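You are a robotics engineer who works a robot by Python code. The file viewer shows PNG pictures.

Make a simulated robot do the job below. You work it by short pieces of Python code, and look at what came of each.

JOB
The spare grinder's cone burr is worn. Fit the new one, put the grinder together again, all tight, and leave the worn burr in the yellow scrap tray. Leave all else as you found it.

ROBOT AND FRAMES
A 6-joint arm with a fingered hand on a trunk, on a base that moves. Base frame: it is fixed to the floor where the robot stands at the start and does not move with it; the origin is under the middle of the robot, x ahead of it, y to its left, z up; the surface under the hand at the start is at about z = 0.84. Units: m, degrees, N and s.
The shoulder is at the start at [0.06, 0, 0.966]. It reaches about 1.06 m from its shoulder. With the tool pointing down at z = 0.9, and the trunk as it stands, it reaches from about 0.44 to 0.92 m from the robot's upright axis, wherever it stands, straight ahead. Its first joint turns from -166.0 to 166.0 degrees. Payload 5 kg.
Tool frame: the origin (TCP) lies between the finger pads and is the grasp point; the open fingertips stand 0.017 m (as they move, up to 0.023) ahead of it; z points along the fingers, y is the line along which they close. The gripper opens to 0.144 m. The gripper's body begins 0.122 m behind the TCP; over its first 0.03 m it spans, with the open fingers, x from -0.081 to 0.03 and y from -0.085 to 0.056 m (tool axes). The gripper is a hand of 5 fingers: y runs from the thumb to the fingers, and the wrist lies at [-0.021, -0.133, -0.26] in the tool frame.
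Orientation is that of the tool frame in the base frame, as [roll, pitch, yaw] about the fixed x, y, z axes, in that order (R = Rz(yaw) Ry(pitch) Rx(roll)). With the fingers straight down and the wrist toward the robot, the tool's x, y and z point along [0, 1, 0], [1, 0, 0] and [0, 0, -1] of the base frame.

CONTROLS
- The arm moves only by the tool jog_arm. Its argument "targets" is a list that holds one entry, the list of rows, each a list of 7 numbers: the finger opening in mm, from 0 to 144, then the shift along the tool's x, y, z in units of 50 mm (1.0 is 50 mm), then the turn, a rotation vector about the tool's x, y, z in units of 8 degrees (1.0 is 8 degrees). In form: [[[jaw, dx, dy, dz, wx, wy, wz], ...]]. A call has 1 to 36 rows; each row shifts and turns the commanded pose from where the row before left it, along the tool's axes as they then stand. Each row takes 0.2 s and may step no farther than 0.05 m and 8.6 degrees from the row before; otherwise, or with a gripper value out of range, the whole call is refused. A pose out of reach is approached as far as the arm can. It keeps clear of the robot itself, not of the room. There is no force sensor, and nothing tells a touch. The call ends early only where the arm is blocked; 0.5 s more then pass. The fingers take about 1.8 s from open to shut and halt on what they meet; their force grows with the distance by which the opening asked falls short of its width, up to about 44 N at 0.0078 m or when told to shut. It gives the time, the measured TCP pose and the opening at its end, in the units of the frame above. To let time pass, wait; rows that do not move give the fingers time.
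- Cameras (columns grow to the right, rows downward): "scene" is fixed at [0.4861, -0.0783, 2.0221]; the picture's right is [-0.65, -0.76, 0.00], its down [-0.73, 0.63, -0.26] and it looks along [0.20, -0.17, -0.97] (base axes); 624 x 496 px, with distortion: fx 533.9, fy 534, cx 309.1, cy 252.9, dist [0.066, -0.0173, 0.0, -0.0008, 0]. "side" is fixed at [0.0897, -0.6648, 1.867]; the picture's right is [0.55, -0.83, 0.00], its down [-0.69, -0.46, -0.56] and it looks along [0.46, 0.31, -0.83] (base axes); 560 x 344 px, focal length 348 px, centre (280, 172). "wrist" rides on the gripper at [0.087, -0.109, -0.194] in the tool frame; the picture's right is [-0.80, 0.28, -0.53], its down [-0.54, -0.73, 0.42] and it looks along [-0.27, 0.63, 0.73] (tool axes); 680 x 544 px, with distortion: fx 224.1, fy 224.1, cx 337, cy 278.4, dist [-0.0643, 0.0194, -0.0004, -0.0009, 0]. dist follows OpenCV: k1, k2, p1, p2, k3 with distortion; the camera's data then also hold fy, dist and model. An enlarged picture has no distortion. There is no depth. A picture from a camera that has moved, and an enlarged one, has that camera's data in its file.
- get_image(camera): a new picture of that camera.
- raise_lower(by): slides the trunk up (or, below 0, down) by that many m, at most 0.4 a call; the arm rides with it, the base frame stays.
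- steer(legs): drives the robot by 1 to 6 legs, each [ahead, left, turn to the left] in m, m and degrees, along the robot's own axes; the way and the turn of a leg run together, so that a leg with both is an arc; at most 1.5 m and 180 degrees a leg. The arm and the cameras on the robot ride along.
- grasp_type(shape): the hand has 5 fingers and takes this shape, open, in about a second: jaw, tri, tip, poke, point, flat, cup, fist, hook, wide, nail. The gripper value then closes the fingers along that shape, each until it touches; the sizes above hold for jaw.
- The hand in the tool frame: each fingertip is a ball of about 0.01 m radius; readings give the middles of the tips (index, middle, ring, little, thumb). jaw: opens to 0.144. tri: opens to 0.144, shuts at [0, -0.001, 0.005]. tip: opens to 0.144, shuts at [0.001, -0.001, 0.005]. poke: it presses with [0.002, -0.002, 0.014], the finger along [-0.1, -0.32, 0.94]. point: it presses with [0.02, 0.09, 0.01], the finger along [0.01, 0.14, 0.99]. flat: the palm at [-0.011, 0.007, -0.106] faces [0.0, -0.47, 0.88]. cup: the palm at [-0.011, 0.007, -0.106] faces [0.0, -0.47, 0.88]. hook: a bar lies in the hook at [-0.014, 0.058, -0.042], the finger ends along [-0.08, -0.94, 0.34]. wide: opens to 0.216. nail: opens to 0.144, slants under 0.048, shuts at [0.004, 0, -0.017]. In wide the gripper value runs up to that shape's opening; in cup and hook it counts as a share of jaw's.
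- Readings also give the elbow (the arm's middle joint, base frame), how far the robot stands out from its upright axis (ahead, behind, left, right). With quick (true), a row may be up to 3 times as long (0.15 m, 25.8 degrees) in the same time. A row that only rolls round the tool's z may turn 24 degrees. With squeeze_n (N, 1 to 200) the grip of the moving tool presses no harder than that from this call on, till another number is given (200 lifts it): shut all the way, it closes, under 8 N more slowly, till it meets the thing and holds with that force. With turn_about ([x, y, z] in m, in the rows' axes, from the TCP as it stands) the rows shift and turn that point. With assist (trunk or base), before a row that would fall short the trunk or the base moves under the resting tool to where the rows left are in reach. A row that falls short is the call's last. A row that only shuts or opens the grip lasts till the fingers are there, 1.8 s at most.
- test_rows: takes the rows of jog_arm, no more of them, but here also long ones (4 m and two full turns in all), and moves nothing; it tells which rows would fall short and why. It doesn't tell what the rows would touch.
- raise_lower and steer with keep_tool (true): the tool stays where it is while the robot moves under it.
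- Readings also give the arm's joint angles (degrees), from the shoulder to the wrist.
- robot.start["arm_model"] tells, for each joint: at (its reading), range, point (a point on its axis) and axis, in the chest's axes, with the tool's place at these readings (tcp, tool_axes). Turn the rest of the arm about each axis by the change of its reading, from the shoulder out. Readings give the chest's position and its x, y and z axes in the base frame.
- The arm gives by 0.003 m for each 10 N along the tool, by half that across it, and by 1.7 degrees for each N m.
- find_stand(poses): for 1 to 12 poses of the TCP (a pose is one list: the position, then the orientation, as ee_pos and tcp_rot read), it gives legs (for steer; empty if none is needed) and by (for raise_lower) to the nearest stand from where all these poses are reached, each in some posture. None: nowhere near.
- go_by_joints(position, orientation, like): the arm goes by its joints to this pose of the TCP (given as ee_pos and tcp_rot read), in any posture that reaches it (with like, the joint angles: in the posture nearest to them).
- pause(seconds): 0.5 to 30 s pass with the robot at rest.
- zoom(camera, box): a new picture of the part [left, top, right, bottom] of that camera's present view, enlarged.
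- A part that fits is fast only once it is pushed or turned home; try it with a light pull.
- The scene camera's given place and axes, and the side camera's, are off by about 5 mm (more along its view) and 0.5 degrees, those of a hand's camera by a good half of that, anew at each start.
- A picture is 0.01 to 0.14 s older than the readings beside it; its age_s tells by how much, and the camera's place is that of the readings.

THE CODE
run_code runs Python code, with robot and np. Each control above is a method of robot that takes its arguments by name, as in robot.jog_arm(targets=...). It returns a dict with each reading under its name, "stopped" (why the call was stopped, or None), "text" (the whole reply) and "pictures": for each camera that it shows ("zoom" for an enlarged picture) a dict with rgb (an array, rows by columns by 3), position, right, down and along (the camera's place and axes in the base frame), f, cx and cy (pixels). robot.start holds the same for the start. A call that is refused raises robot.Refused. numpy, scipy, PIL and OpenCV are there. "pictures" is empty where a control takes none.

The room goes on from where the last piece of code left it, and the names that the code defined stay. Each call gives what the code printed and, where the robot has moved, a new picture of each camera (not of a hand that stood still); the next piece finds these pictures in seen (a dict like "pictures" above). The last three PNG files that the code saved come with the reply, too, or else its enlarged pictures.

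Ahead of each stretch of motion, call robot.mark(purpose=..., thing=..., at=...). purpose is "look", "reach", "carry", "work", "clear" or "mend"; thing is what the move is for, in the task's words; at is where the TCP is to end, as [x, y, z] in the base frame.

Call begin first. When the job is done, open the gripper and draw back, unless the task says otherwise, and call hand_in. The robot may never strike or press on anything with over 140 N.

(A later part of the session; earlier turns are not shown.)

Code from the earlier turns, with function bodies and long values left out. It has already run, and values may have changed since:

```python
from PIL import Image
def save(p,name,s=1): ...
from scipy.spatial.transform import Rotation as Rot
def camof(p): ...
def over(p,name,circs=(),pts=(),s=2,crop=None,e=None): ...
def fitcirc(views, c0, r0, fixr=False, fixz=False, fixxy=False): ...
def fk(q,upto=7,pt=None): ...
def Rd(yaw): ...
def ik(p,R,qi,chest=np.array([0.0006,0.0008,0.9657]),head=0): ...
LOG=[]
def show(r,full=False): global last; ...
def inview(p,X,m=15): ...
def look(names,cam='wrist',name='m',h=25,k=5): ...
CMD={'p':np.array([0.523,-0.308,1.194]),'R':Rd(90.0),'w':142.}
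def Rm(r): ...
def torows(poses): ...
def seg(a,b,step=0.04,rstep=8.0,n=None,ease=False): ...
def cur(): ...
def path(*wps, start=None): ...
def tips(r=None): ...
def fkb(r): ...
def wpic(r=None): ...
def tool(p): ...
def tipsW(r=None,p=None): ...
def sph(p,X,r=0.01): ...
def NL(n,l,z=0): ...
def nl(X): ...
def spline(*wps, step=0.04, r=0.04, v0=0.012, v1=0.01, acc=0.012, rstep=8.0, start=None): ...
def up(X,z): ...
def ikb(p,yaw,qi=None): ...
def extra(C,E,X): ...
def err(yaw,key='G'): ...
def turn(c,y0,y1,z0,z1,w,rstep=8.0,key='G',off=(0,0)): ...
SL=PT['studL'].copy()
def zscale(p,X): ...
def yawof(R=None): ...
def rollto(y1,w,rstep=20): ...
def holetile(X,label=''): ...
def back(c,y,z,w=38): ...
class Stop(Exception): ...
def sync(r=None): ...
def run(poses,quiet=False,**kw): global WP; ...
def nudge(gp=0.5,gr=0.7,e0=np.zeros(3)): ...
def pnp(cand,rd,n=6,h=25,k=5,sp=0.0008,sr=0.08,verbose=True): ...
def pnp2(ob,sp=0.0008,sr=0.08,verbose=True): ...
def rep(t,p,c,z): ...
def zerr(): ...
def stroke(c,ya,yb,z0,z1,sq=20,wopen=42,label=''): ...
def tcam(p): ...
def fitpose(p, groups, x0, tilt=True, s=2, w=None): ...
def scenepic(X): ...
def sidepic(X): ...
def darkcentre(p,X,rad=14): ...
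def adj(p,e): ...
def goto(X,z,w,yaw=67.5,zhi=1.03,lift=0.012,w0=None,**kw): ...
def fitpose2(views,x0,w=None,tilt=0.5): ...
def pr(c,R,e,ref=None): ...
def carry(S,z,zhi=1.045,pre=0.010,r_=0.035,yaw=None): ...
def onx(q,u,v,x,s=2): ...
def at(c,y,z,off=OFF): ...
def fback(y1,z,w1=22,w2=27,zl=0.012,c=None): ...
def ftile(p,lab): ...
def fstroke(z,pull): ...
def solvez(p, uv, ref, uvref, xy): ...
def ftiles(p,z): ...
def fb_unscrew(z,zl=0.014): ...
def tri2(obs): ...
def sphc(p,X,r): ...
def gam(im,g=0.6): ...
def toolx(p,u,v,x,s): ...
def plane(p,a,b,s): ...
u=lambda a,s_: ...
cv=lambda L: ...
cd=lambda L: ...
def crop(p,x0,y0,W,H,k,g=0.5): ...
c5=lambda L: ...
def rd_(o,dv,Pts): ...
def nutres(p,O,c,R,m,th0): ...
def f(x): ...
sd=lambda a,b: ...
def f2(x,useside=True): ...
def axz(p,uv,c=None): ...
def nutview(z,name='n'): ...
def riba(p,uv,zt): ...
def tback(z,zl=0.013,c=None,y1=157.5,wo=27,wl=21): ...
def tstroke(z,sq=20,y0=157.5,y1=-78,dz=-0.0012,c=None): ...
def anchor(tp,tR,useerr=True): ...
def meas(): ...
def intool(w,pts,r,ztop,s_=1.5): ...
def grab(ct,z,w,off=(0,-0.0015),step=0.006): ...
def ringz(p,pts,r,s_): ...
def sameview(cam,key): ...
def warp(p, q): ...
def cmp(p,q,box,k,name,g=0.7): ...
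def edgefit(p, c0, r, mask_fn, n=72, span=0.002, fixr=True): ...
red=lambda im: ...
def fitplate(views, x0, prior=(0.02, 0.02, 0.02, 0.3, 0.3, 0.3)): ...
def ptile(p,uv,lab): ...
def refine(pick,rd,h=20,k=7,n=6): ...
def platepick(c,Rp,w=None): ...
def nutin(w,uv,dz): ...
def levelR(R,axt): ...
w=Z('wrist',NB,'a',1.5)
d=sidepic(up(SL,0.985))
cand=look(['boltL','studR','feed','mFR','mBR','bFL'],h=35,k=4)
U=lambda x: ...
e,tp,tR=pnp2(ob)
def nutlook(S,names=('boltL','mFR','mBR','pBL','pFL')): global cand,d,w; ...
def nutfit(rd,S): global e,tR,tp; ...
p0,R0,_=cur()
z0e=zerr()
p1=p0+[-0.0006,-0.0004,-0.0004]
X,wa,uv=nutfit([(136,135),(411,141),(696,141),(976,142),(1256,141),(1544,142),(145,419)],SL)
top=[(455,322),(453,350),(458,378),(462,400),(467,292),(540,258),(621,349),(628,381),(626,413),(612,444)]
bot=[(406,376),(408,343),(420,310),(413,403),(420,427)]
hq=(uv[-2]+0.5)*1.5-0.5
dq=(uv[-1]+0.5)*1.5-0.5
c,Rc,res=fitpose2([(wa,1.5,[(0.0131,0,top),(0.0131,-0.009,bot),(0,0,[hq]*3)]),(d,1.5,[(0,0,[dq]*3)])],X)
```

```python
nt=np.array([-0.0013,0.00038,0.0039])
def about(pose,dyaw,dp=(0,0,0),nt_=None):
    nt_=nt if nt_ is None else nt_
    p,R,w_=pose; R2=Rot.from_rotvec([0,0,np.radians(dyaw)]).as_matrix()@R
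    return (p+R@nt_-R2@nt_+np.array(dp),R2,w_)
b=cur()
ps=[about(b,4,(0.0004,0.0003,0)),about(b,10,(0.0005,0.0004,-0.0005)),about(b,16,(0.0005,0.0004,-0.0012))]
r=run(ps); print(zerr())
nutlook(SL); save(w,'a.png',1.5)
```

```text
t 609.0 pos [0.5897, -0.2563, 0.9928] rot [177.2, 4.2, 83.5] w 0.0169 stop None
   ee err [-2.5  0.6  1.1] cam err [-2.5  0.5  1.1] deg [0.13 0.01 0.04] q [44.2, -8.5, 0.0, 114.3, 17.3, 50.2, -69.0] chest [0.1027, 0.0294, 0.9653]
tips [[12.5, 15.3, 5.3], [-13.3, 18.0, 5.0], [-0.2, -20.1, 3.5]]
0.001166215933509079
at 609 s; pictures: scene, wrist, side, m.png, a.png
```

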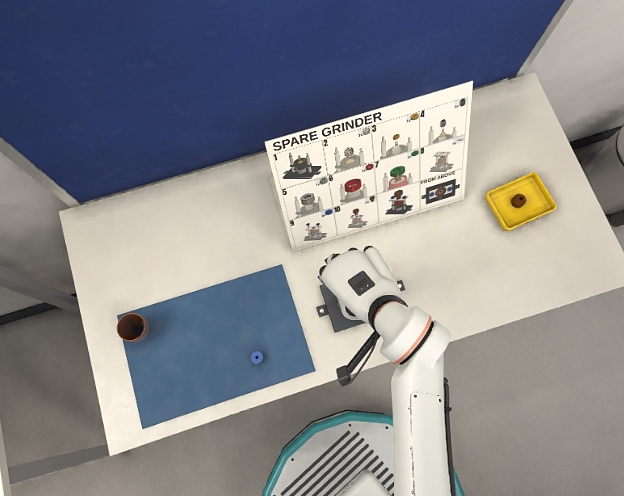

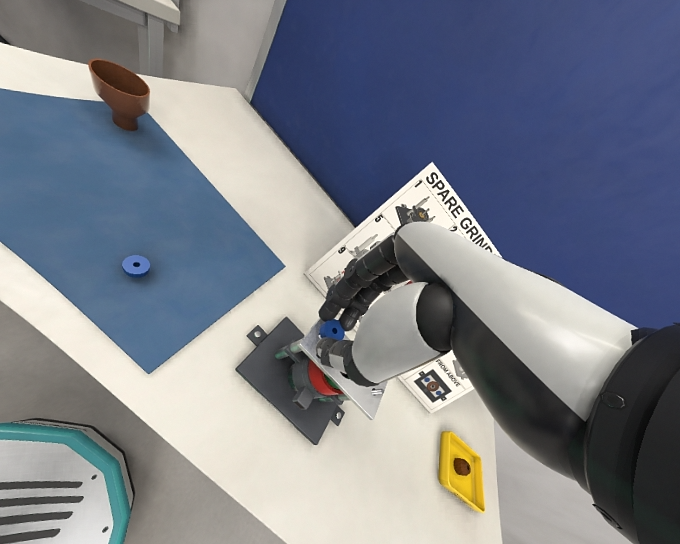

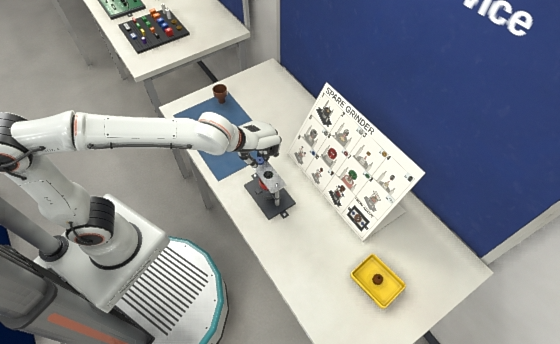

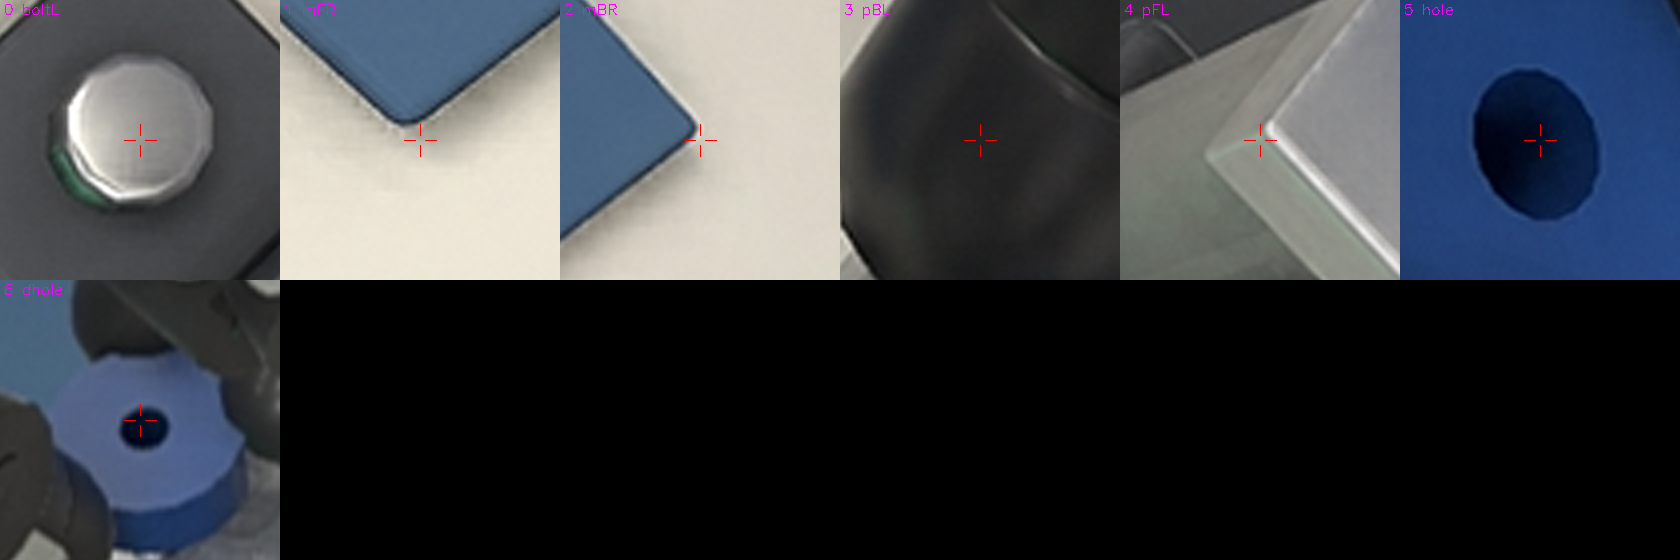

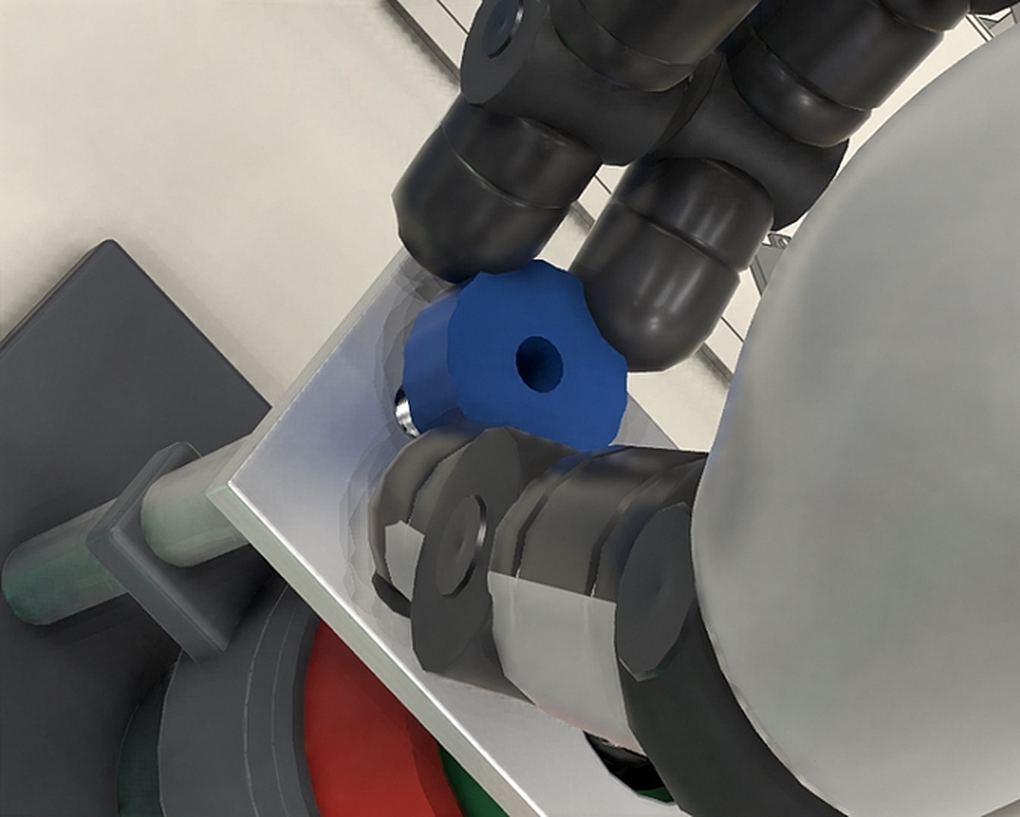

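```python
X,wa,uv=nutfit([(140,128),(405,131),(700,128),None,(1265,127),(1536,144),(145,428)],SL)
```

```text
pnp res 0.46 e [-0.07 -0.44 -1.4 ] [-0.03  0.   -0.01] tool [ 0.5896 -0.257   0.9915] err [-2.6  -0.04 -0.2 ] [0.09 0.01 0.03]
hole [ 0.5899 -0.2586  0.9875] [array([ 0.05, -0.11]), array([-0.3 ,  0.55])] off [-0.48  0.03] in tool [-1.3   0.28  4.17]
at 609 s; pictures: none, as the robot has not moved
```

```python
Rk=CMD['R'].copy(); anchor(tp,tR); CMD['R']=Rk; nt=np.array([-0.0013,0.0003,0.0041])
yk=yawof(); print(yk)
def onstud(S,y,zt,w_=0,Rk_=None,yk_=None,nt_=None):
    Rk_=Rk if Rk_ is None else Rk_; yk_=yk if yk_ is None else yk_; nt_=nt if nt_ is None else nt_
    R=Rot.from_rotvec([0,0,np.radians(y-yk_)]).as_matrix()@Rk_
    return (up(S,zt)-R@nt_-err(y),R,w_)
def sweep(S,y0,y1,z0,z1,w_=0,rstep=8.2,**kw):
    n=int(np.ceil(abs(y1-y0)/rstep)); return [onstud(S,y0+(y1-y0)*t,z0+(z1-z0)*t,w_,**kw) for t in np.arange(1,n+1)/n]
ps=sweep(SL,yk,152,0.9875,0.9795)
ps2=sweep(SL,152,-68,0.9792,0.9782)
print(robot.test_rows(targets=[torows(ps+ps2)])['text'][:500], len(ps+ps2))
```

```text
83.38865527545215
every row is in reach
fingertips at the last pose, as now bent (base frame): [[0.581, -0.279, 0.977], [0.57, -0.256, 0.981], [0.592, -0.232, 1.079], [0.587, -0.216, 1.087], [0.61, -0.254, 0.979]] 36
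at 609 s; pictures: scene, wrist, side
```

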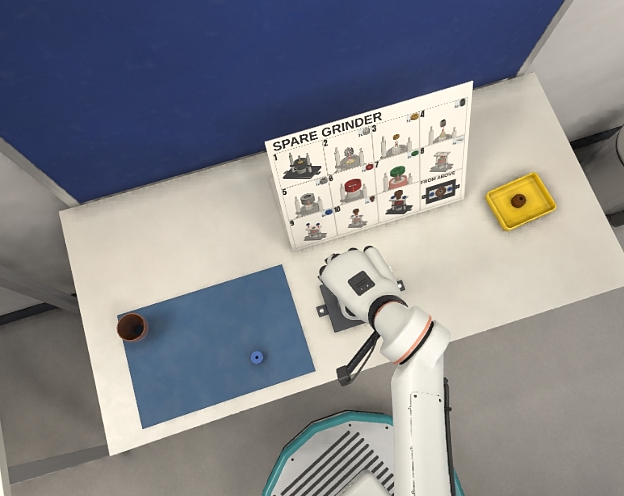

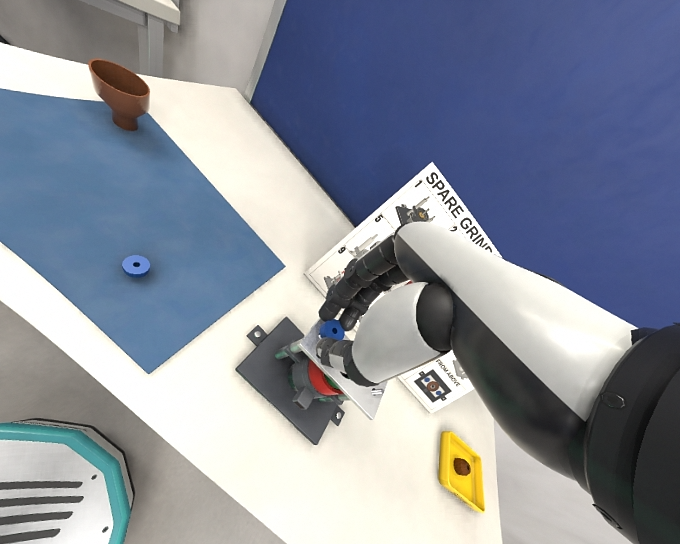

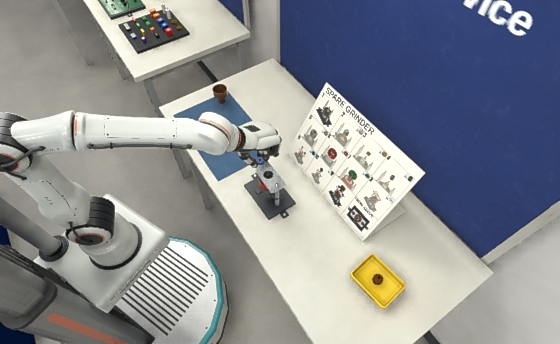

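```python
r=run(ps); print(zerr())
nutlook(SL,('boltL','mFR','mBR','pBL','pFL','studR','boltR')); save(w,'a.png',1.5)
```

```text
t 611.2 pos [0.5891, -0.2598, 0.985] rot [177.0, 4.3, 151.8] w 0.0167 stop None
   ee err [ 0.3 -2.2  1.3] cam err [-0.7 -0.4  0.3] deg [ 0.06 -0.19 -0.21] q [49.6, 17.2, 0.0, 85.6, 2.9, 109.8, -152.7] chest [0.1026, 0.0292, 0.9662]
tips [[12.5, 15.3, 5.3], [-12.9, 16.8, 3.6], [0.8, -20.6, 3.7]]
0.0010436023048990186
at 611 s; pictures: scene, wrist, side, m.png, a.png
```

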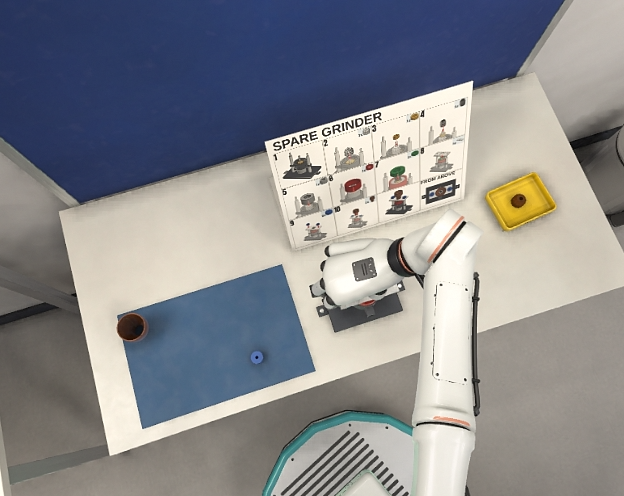

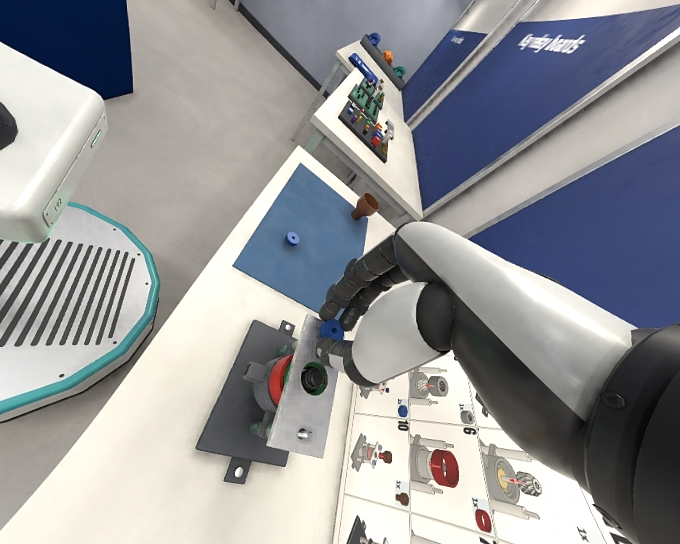

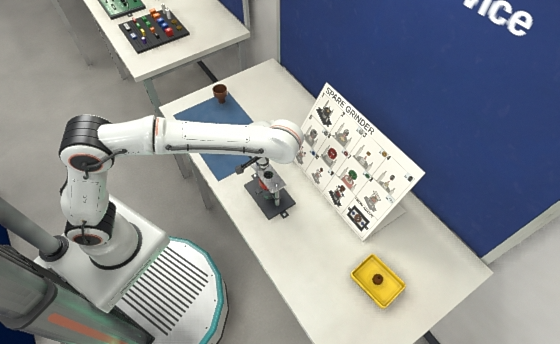

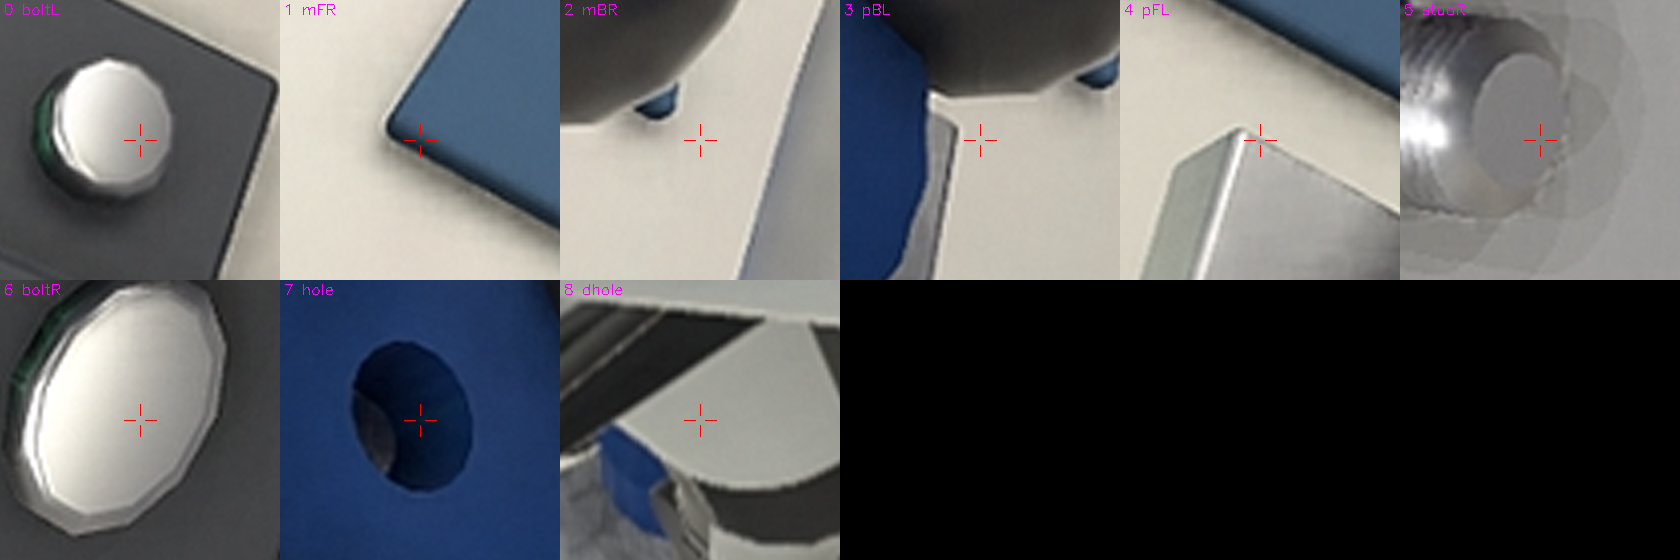

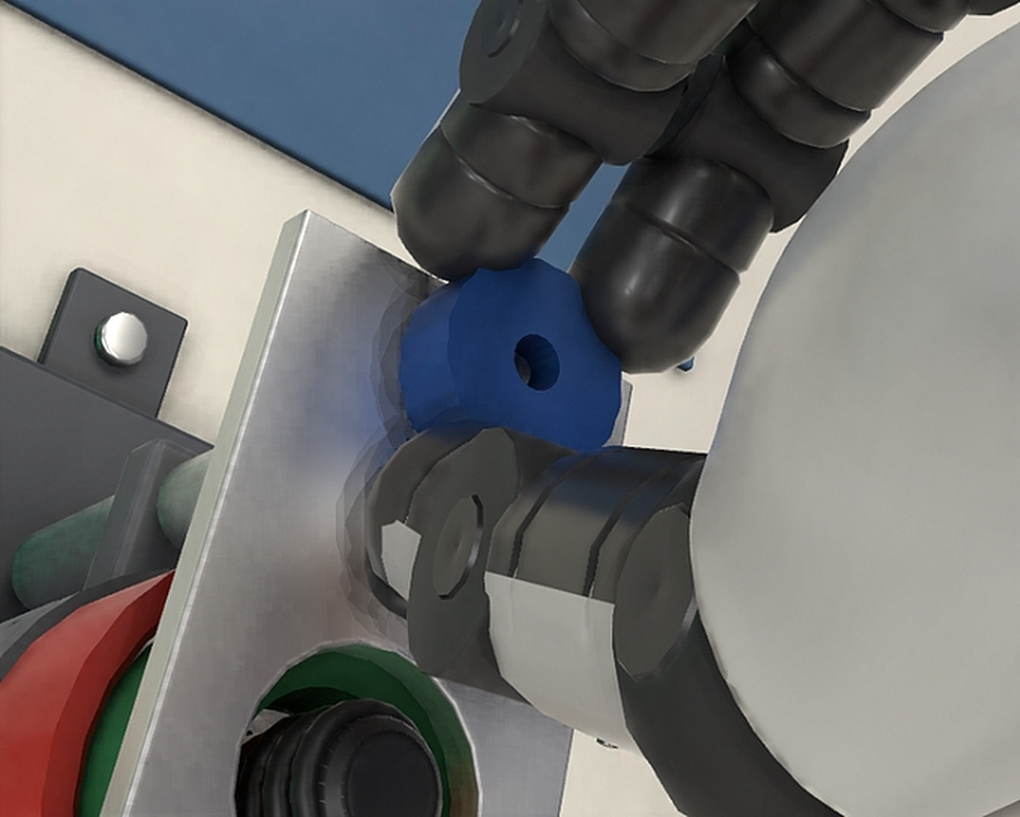

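```python
X,wa,uv=nutfit([(115,121),(383,130),None,(957,127),(1242,127),(1519,121),(122,398),(412,416.5),None],SL)
print(axz(wa,uv[-2],SL), tp, tR.T@(up(SL,axz(wa,uv[-2],SL)[0] if np.ndim(axz(wa,uv[-2],SL)) else axz(wa,uv[-2],SL))-tp)*1000)
```

```text
pnp res 3.44 e [-0.    0.06  0.28] [-0.09 -0.17 -0.21] tool [ 0.5888 -0.2587  0.9847] err [ 0.03 -1.11  0.91] [-0.04 -0.36 -0.42]
(np.float64(0.9802016398902063), np.float64(0.07194743995251021)) [ 0.5888 -0.2587  0.9847] [-1.0452  0.5597  4.5886]
at 611 s; pictures: none, as the robot has not moved
```

```python
ps=[onstud(SL,150,0.9785)]+sweep(SL,150,-68,0.9783,0.9775)
r=run(ps,squeeze_n=14); print(zerr())
t_,p_=holetile(up(SL,0.9765),'L1'); Image.fromarray(t_).save('b.png'); save(p_,'a.png',1.5)
```

```text
t 617.1 pos [0.5933, -0.262, 0.9839] rot [177.1, 4.4, -68.1] w 0.0173 stop None
   ee err [ 1.9 -1.3  1.7] cam err [1.1 0.  2. ] deg [ 0.16  0.02 -0.12] q [22.7, 27.7, 0.0, 70.8, -85.3, 146.9, 71.3] chest [0.1046, 0.0293, 0.9662]
tips [[12.5, 15.3, 5.3], [-13.2, 18.2, 5.0], [-0.2, -19.9, 4.0]]
0.0026174024777637452
at 617 s; pictures: scene, wrist, side, b.png, a.png
```

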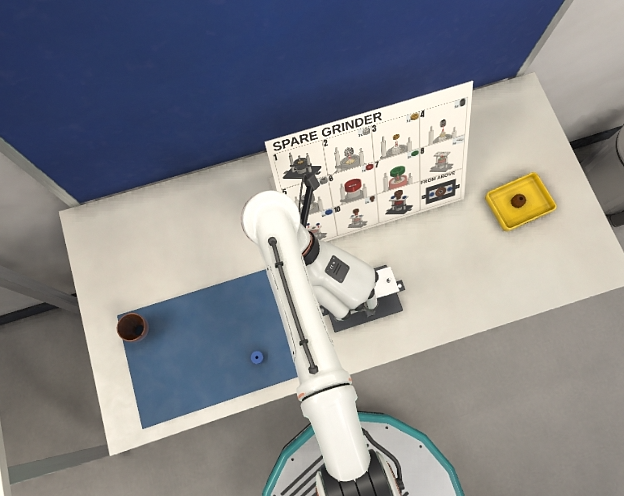

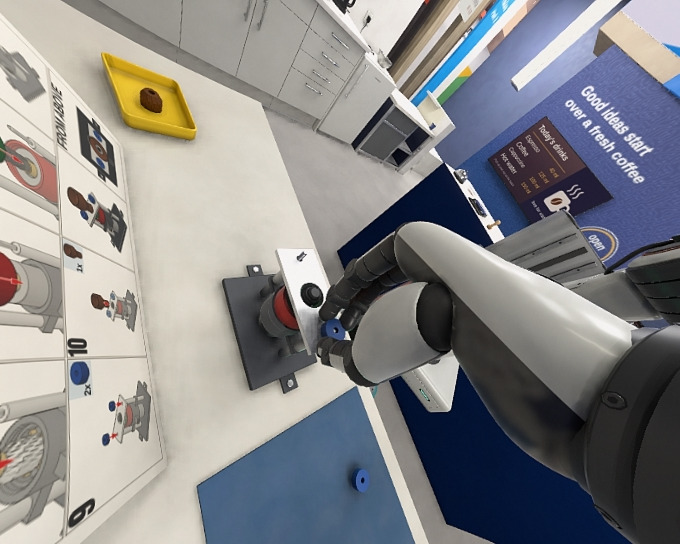

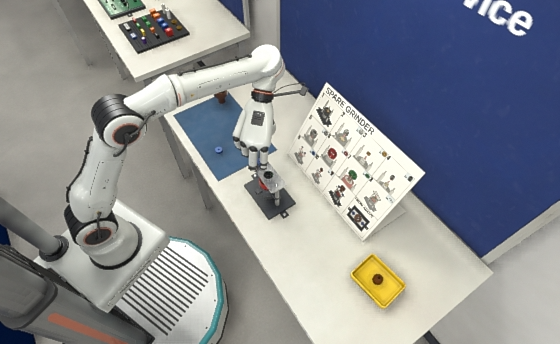

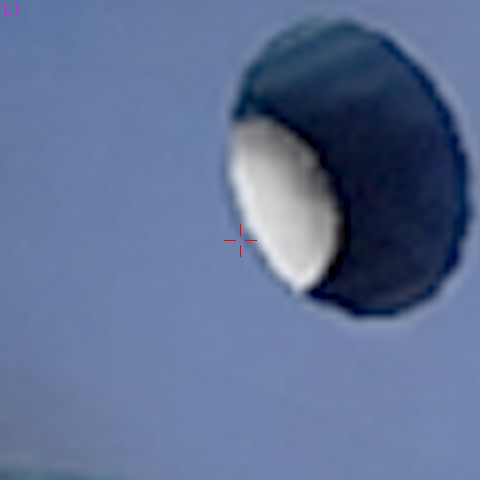

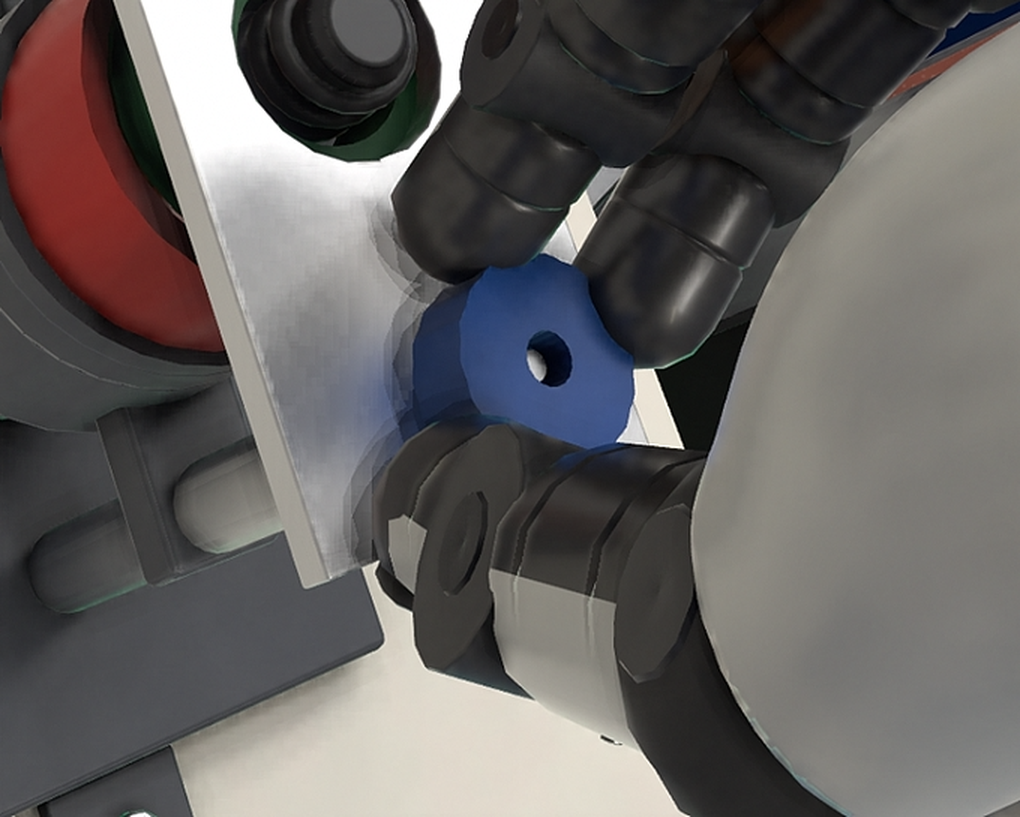

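```python
NOFF=np.array([-0.0003,-0.0008])
def nat(S,y,z,w_): return (at(S,y,z,off=NOFF),Rd(y),w_)
def nback(S,z,y1=157,wo=32,zt=0.9852,rel=0.0015):
    p0,R0,_=cur(); y0=yawof(); p1=p0+[0,0,rel]
    ps=[(p1,R0,0),(p1,R0,wo)]; n=int(np.ceil((y1-y0)/8.3))
    tilt=Rot.from_matrix(R0@Rd(y0).T).as_rotvec(); d0=p1-nat(S,y0,zt,0)[0]
    ys=[y0+4,y0+10]+list(np.linspace(y0+17.5,y1,int(np.ceil((y1-y0-17.5)/8.3))+1)) if np.linalg.norm(tilt)>0.01 else list(np.linspace(y0,y1,n+1)[1:])
    for i,y in enumerate(ys):
        k=max(0,1-(i+1)/3); zz=zt if i<len(ys)-3 else zt+(z-zt)*(i-len(ys)+4)/3
        p,R,_=nat(S,y,zz,wo)
        Rz=Rot.from_rotvec([0,0,np.radians(y-y0)]).as_matrix()
        ps.append((p+d0*k,Rot.from_rotvec(Rz@tilt*k).as_matrix()@R,wo))
    return run(ps)
def nstroke(S,z,sq=20,y1=-68,dz=-0.0006):
    y0=yawof(); n=int(np.ceil((y0-y1)/8.3))
    ps=[nat(S,y0,z,CMD['w']),nat(S,y0,z,0)] if abs(CMD['p'][2]-nat(S,y0,z,0)[0][2])>0.0003 or np.linalg.norm(CMD['p']-nat(S,y0,z,0)[0])>0.0005 else [(CMD['p'],CMD['R'],0)]
    ps+=[nat(S,y0+(y1-y0)*t,z+dz*t,0) for t in np.arange(1,n+1)/n]
    return run(ps,squeeze_n=sq)
r=nback(SL,0.9830); print(zerr())
nutlook(SL,('boltL','mFR','pBL','pFL','studR')); save(w,'a.png',1.5)
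```

```text
t 624.9 pos [0.592, -0.2588, 0.9833] rot [179.6, -0.1, 156.9] w 0.0335 stop None
   ee err [ 1.5 -1.8  0. ] cam err [ 1.1 -0.7 -0.2] deg [ 0.61 -0.22 -0.22] q [46.9, 21.5, 0.0, 79.2, -5.3, 117.3, -154.6] chest [0.1044, 0.0289, 0.9662]
tips [[12.6, 26.2, 5.3], [-11.9, 25.8, 6.1], [-0.1, -27.9, 3.8]]
0.00019852149578234942
at 625 s; pictures: scene, wrist, side, m.png, a.png
```

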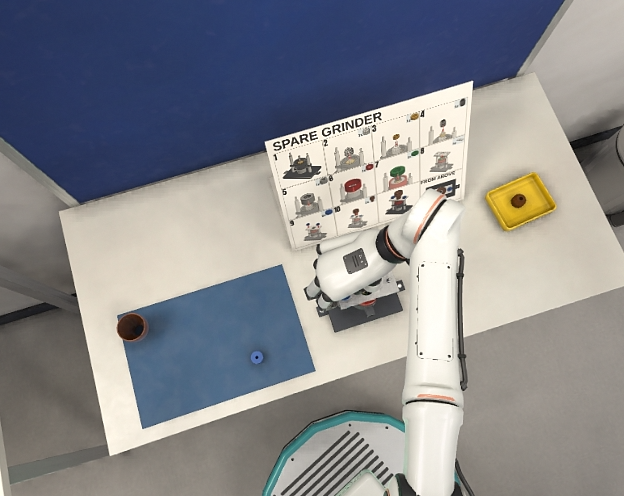

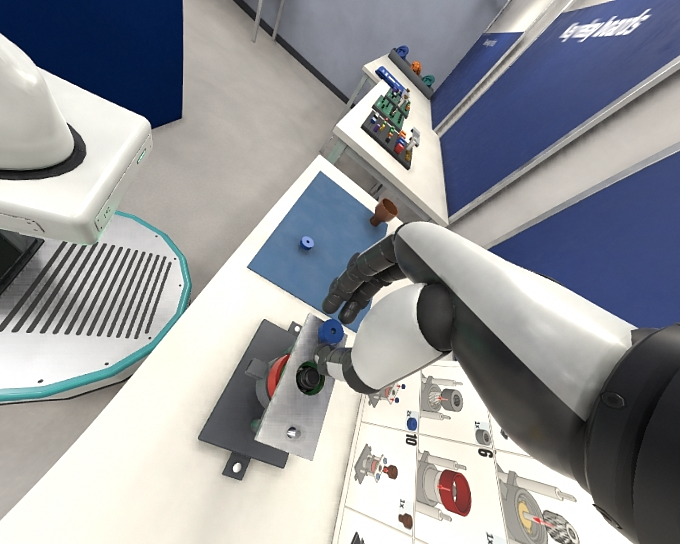

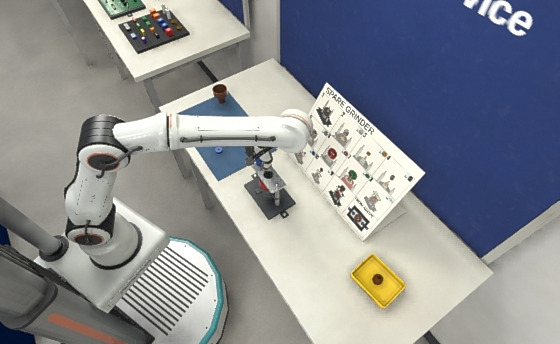

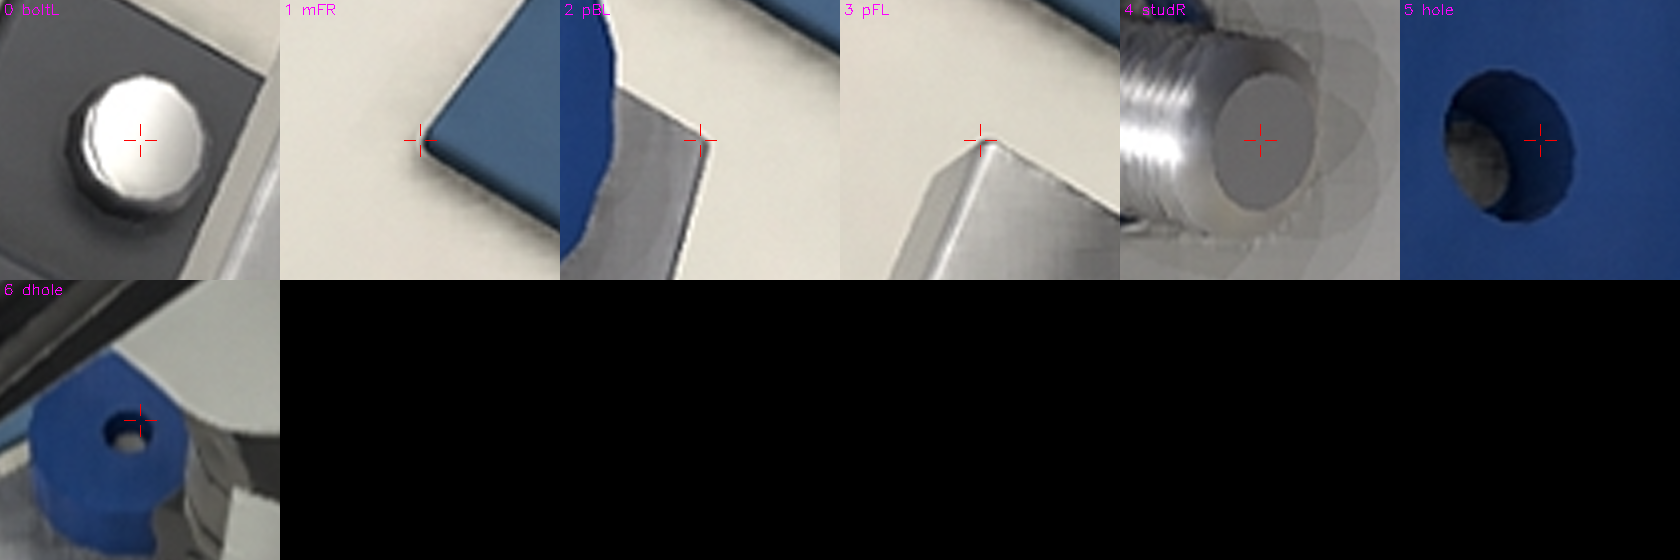

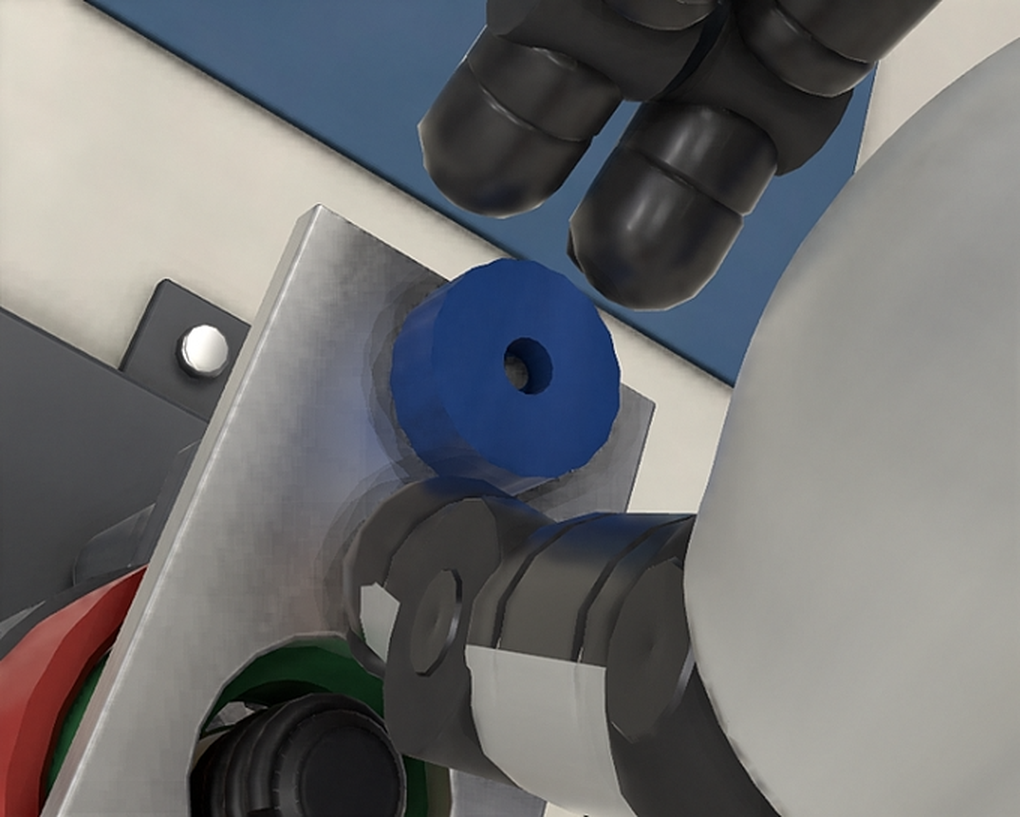

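```python
X,wa,uv=nutfit([(143,138),(420,141),(710,143),(990,138),(1264,141),(1509.5,145.5),(128,432)],SL)
print(axz(wa,uv[-2],SL))
anchor(tp,tR)
r=nstroke(SL,0.9828,sq=20); print(zerr())
t_,p_=holetile(up(SL,0.9765),'L2'); Image.fromarray(t_).save('b.png'); save(p_,'a.png',1.5)
```

```text
pnp res 1.31 e [-0.13 -0.   -0.36] [ 0.   -0.01  0.02] tool [ 0.5914 -0.2576  0.9828] err [ 0.93 -0.64 -0.54] [ 0.61 -0.23 -0.2 ]
hole [ 0.59   -0.2588  0.9804] [array([-0.01,  0.01]), array([ 0.01, -0.12])] off [-0.46 -0.17] in tool [ 0.84 -1.67  2.31]
(np.float64(0.9797526587836893), np.float64(0.05492111403724544))
t 632.1 pos [0.5911, -0.2596, 0.9843] rot [179.6, -0.3, -68.1] w 0.0131 stop None
   ee err [1.5 0.3 1.3] cam err [ 0.2  2.3 -0.6] deg [-0.37  0.42 -0.09] q [21.9, 23.0, 0.0, 77.0, -77.4, 136.2, 83.5] chest [0.1051, 0.0294, 0.9661]
tips [[12.9, 15.0, 5.0], [-12.8, 14.5, 5.0], [-2.1, -20.6, 3.7]]
0.001113161407021427
at 632 s; pictures: scene, wrist, side, b.png, a.png
```

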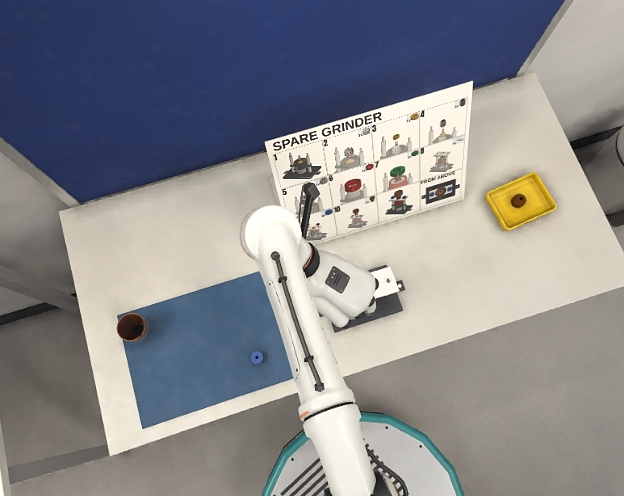

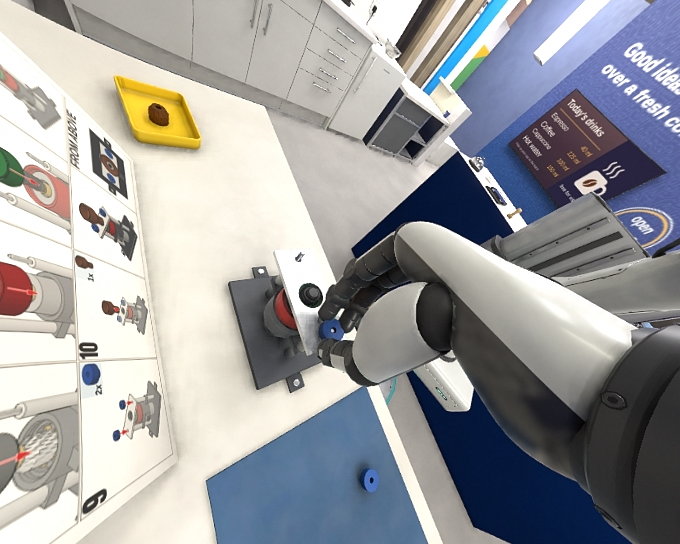

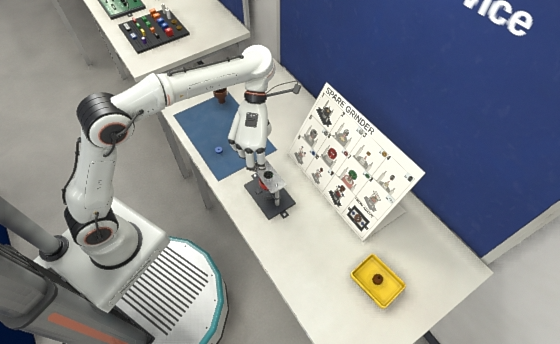

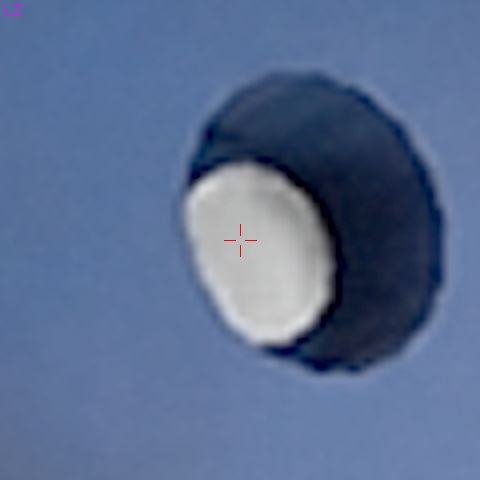

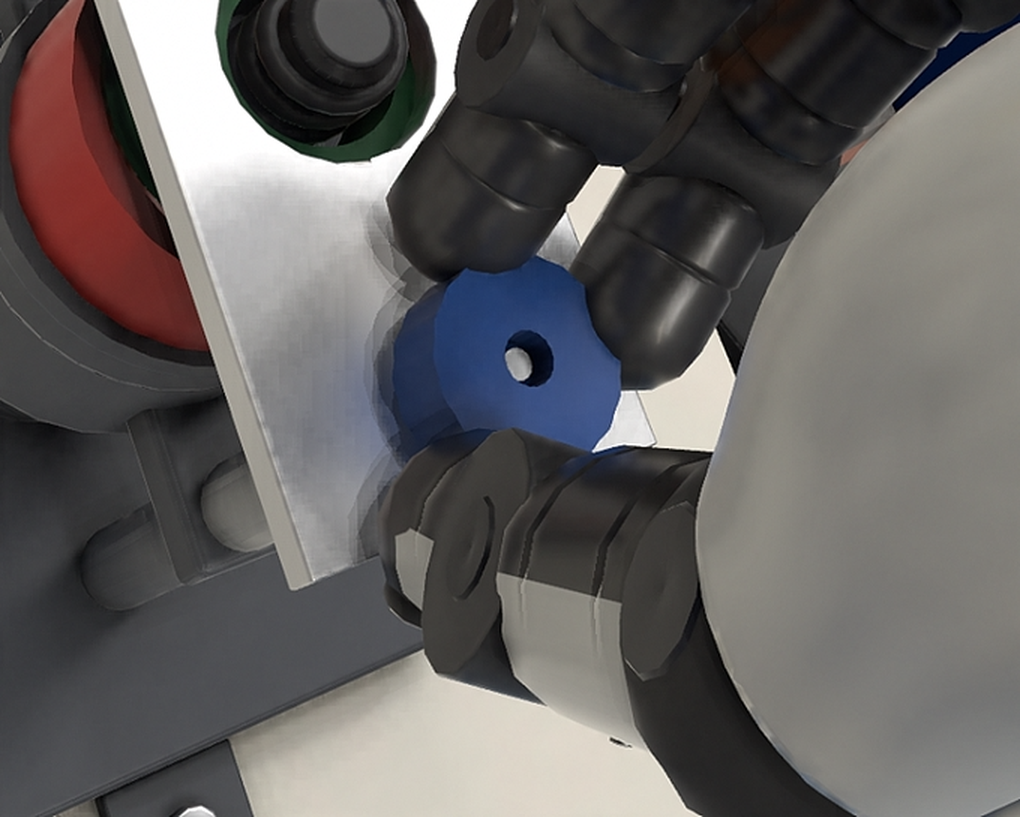

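```python
def drift():
    return (LOG[-1]['tp']+np.array(last['ee_pos']))/2-CMD['p']-err(yawof())
def cycle(S,z,sq=20,label='',y1=-68,yb=157,dz=-0.0006):
    r=nback(S,z,y1=yb); dv=drift(); print('drift',(dv*1000).round(1))
    t0,p0_=holetile(up(S,0.9765),label+'a')
    if np.linalg.norm(dv[:2])>0.0022 or abs(dv[2])>0.002:
        save(p0_,'a.png',1.5); print('STOP: check'); return False
    r=nstroke(S,z,sq=sq,y1=y1,dz=dz); print('drift',(drift()*1000).round(1))
    t1,p1_=holetile(up(S,0.9765),label+'b'); Image.fromarray(np.hstack([t0,t1])).save('b.png'); save(p1_,'a.png',1.5); save(p0_,'c.png',1.5); return True
cycle(SL,0.9822,20,'L3')
```

```text
t 639.2 pos [0.5916, -0.2596, 0.9842] rot [-179.6, 0.6, 157.5] w 0.0335 stop None
   ee err [ 1.1 -2.6  1.7] cam err [ 1.4 -0.5  0.5] deg [-0.47 -0.53  0.5 ] q [46.7, 21.0, 0.0, 79.6, -5.6, 116.5, -155.1] chest [0.1045, 0.0289, 0.9662]
tips [[13.3, 25.8, 6.5], [-12.7, 27.5, 6.1], [-0.1, -28.7, 3.6]]
drift [ 1.3 -0.7  1.4]
t 646.4 pos [0.5893, -0.2592, 0.9831] rot [179.7, -0.4, -67.9] w 0.0134 stop None
   ee err [-0.3  0.7  0.7] cam err [ 0.5  0.9 -0.7] deg [-0.45  0.16 -0.02] q [22.0, 22.8, 0.0, 77.3, -77.0, 135.6, 84.0] chest [0.1048, 0.0295, 0.9661]
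tips [[13.1, 16.0, 6.1], [-12.5, 15.2, 5.6], [-1.4, -21.4, 3.8]]
drift [-0.1  0.1  0.8]
at 646 s; pictures: scene, wrist, side, b.png, a.png, c.png
```

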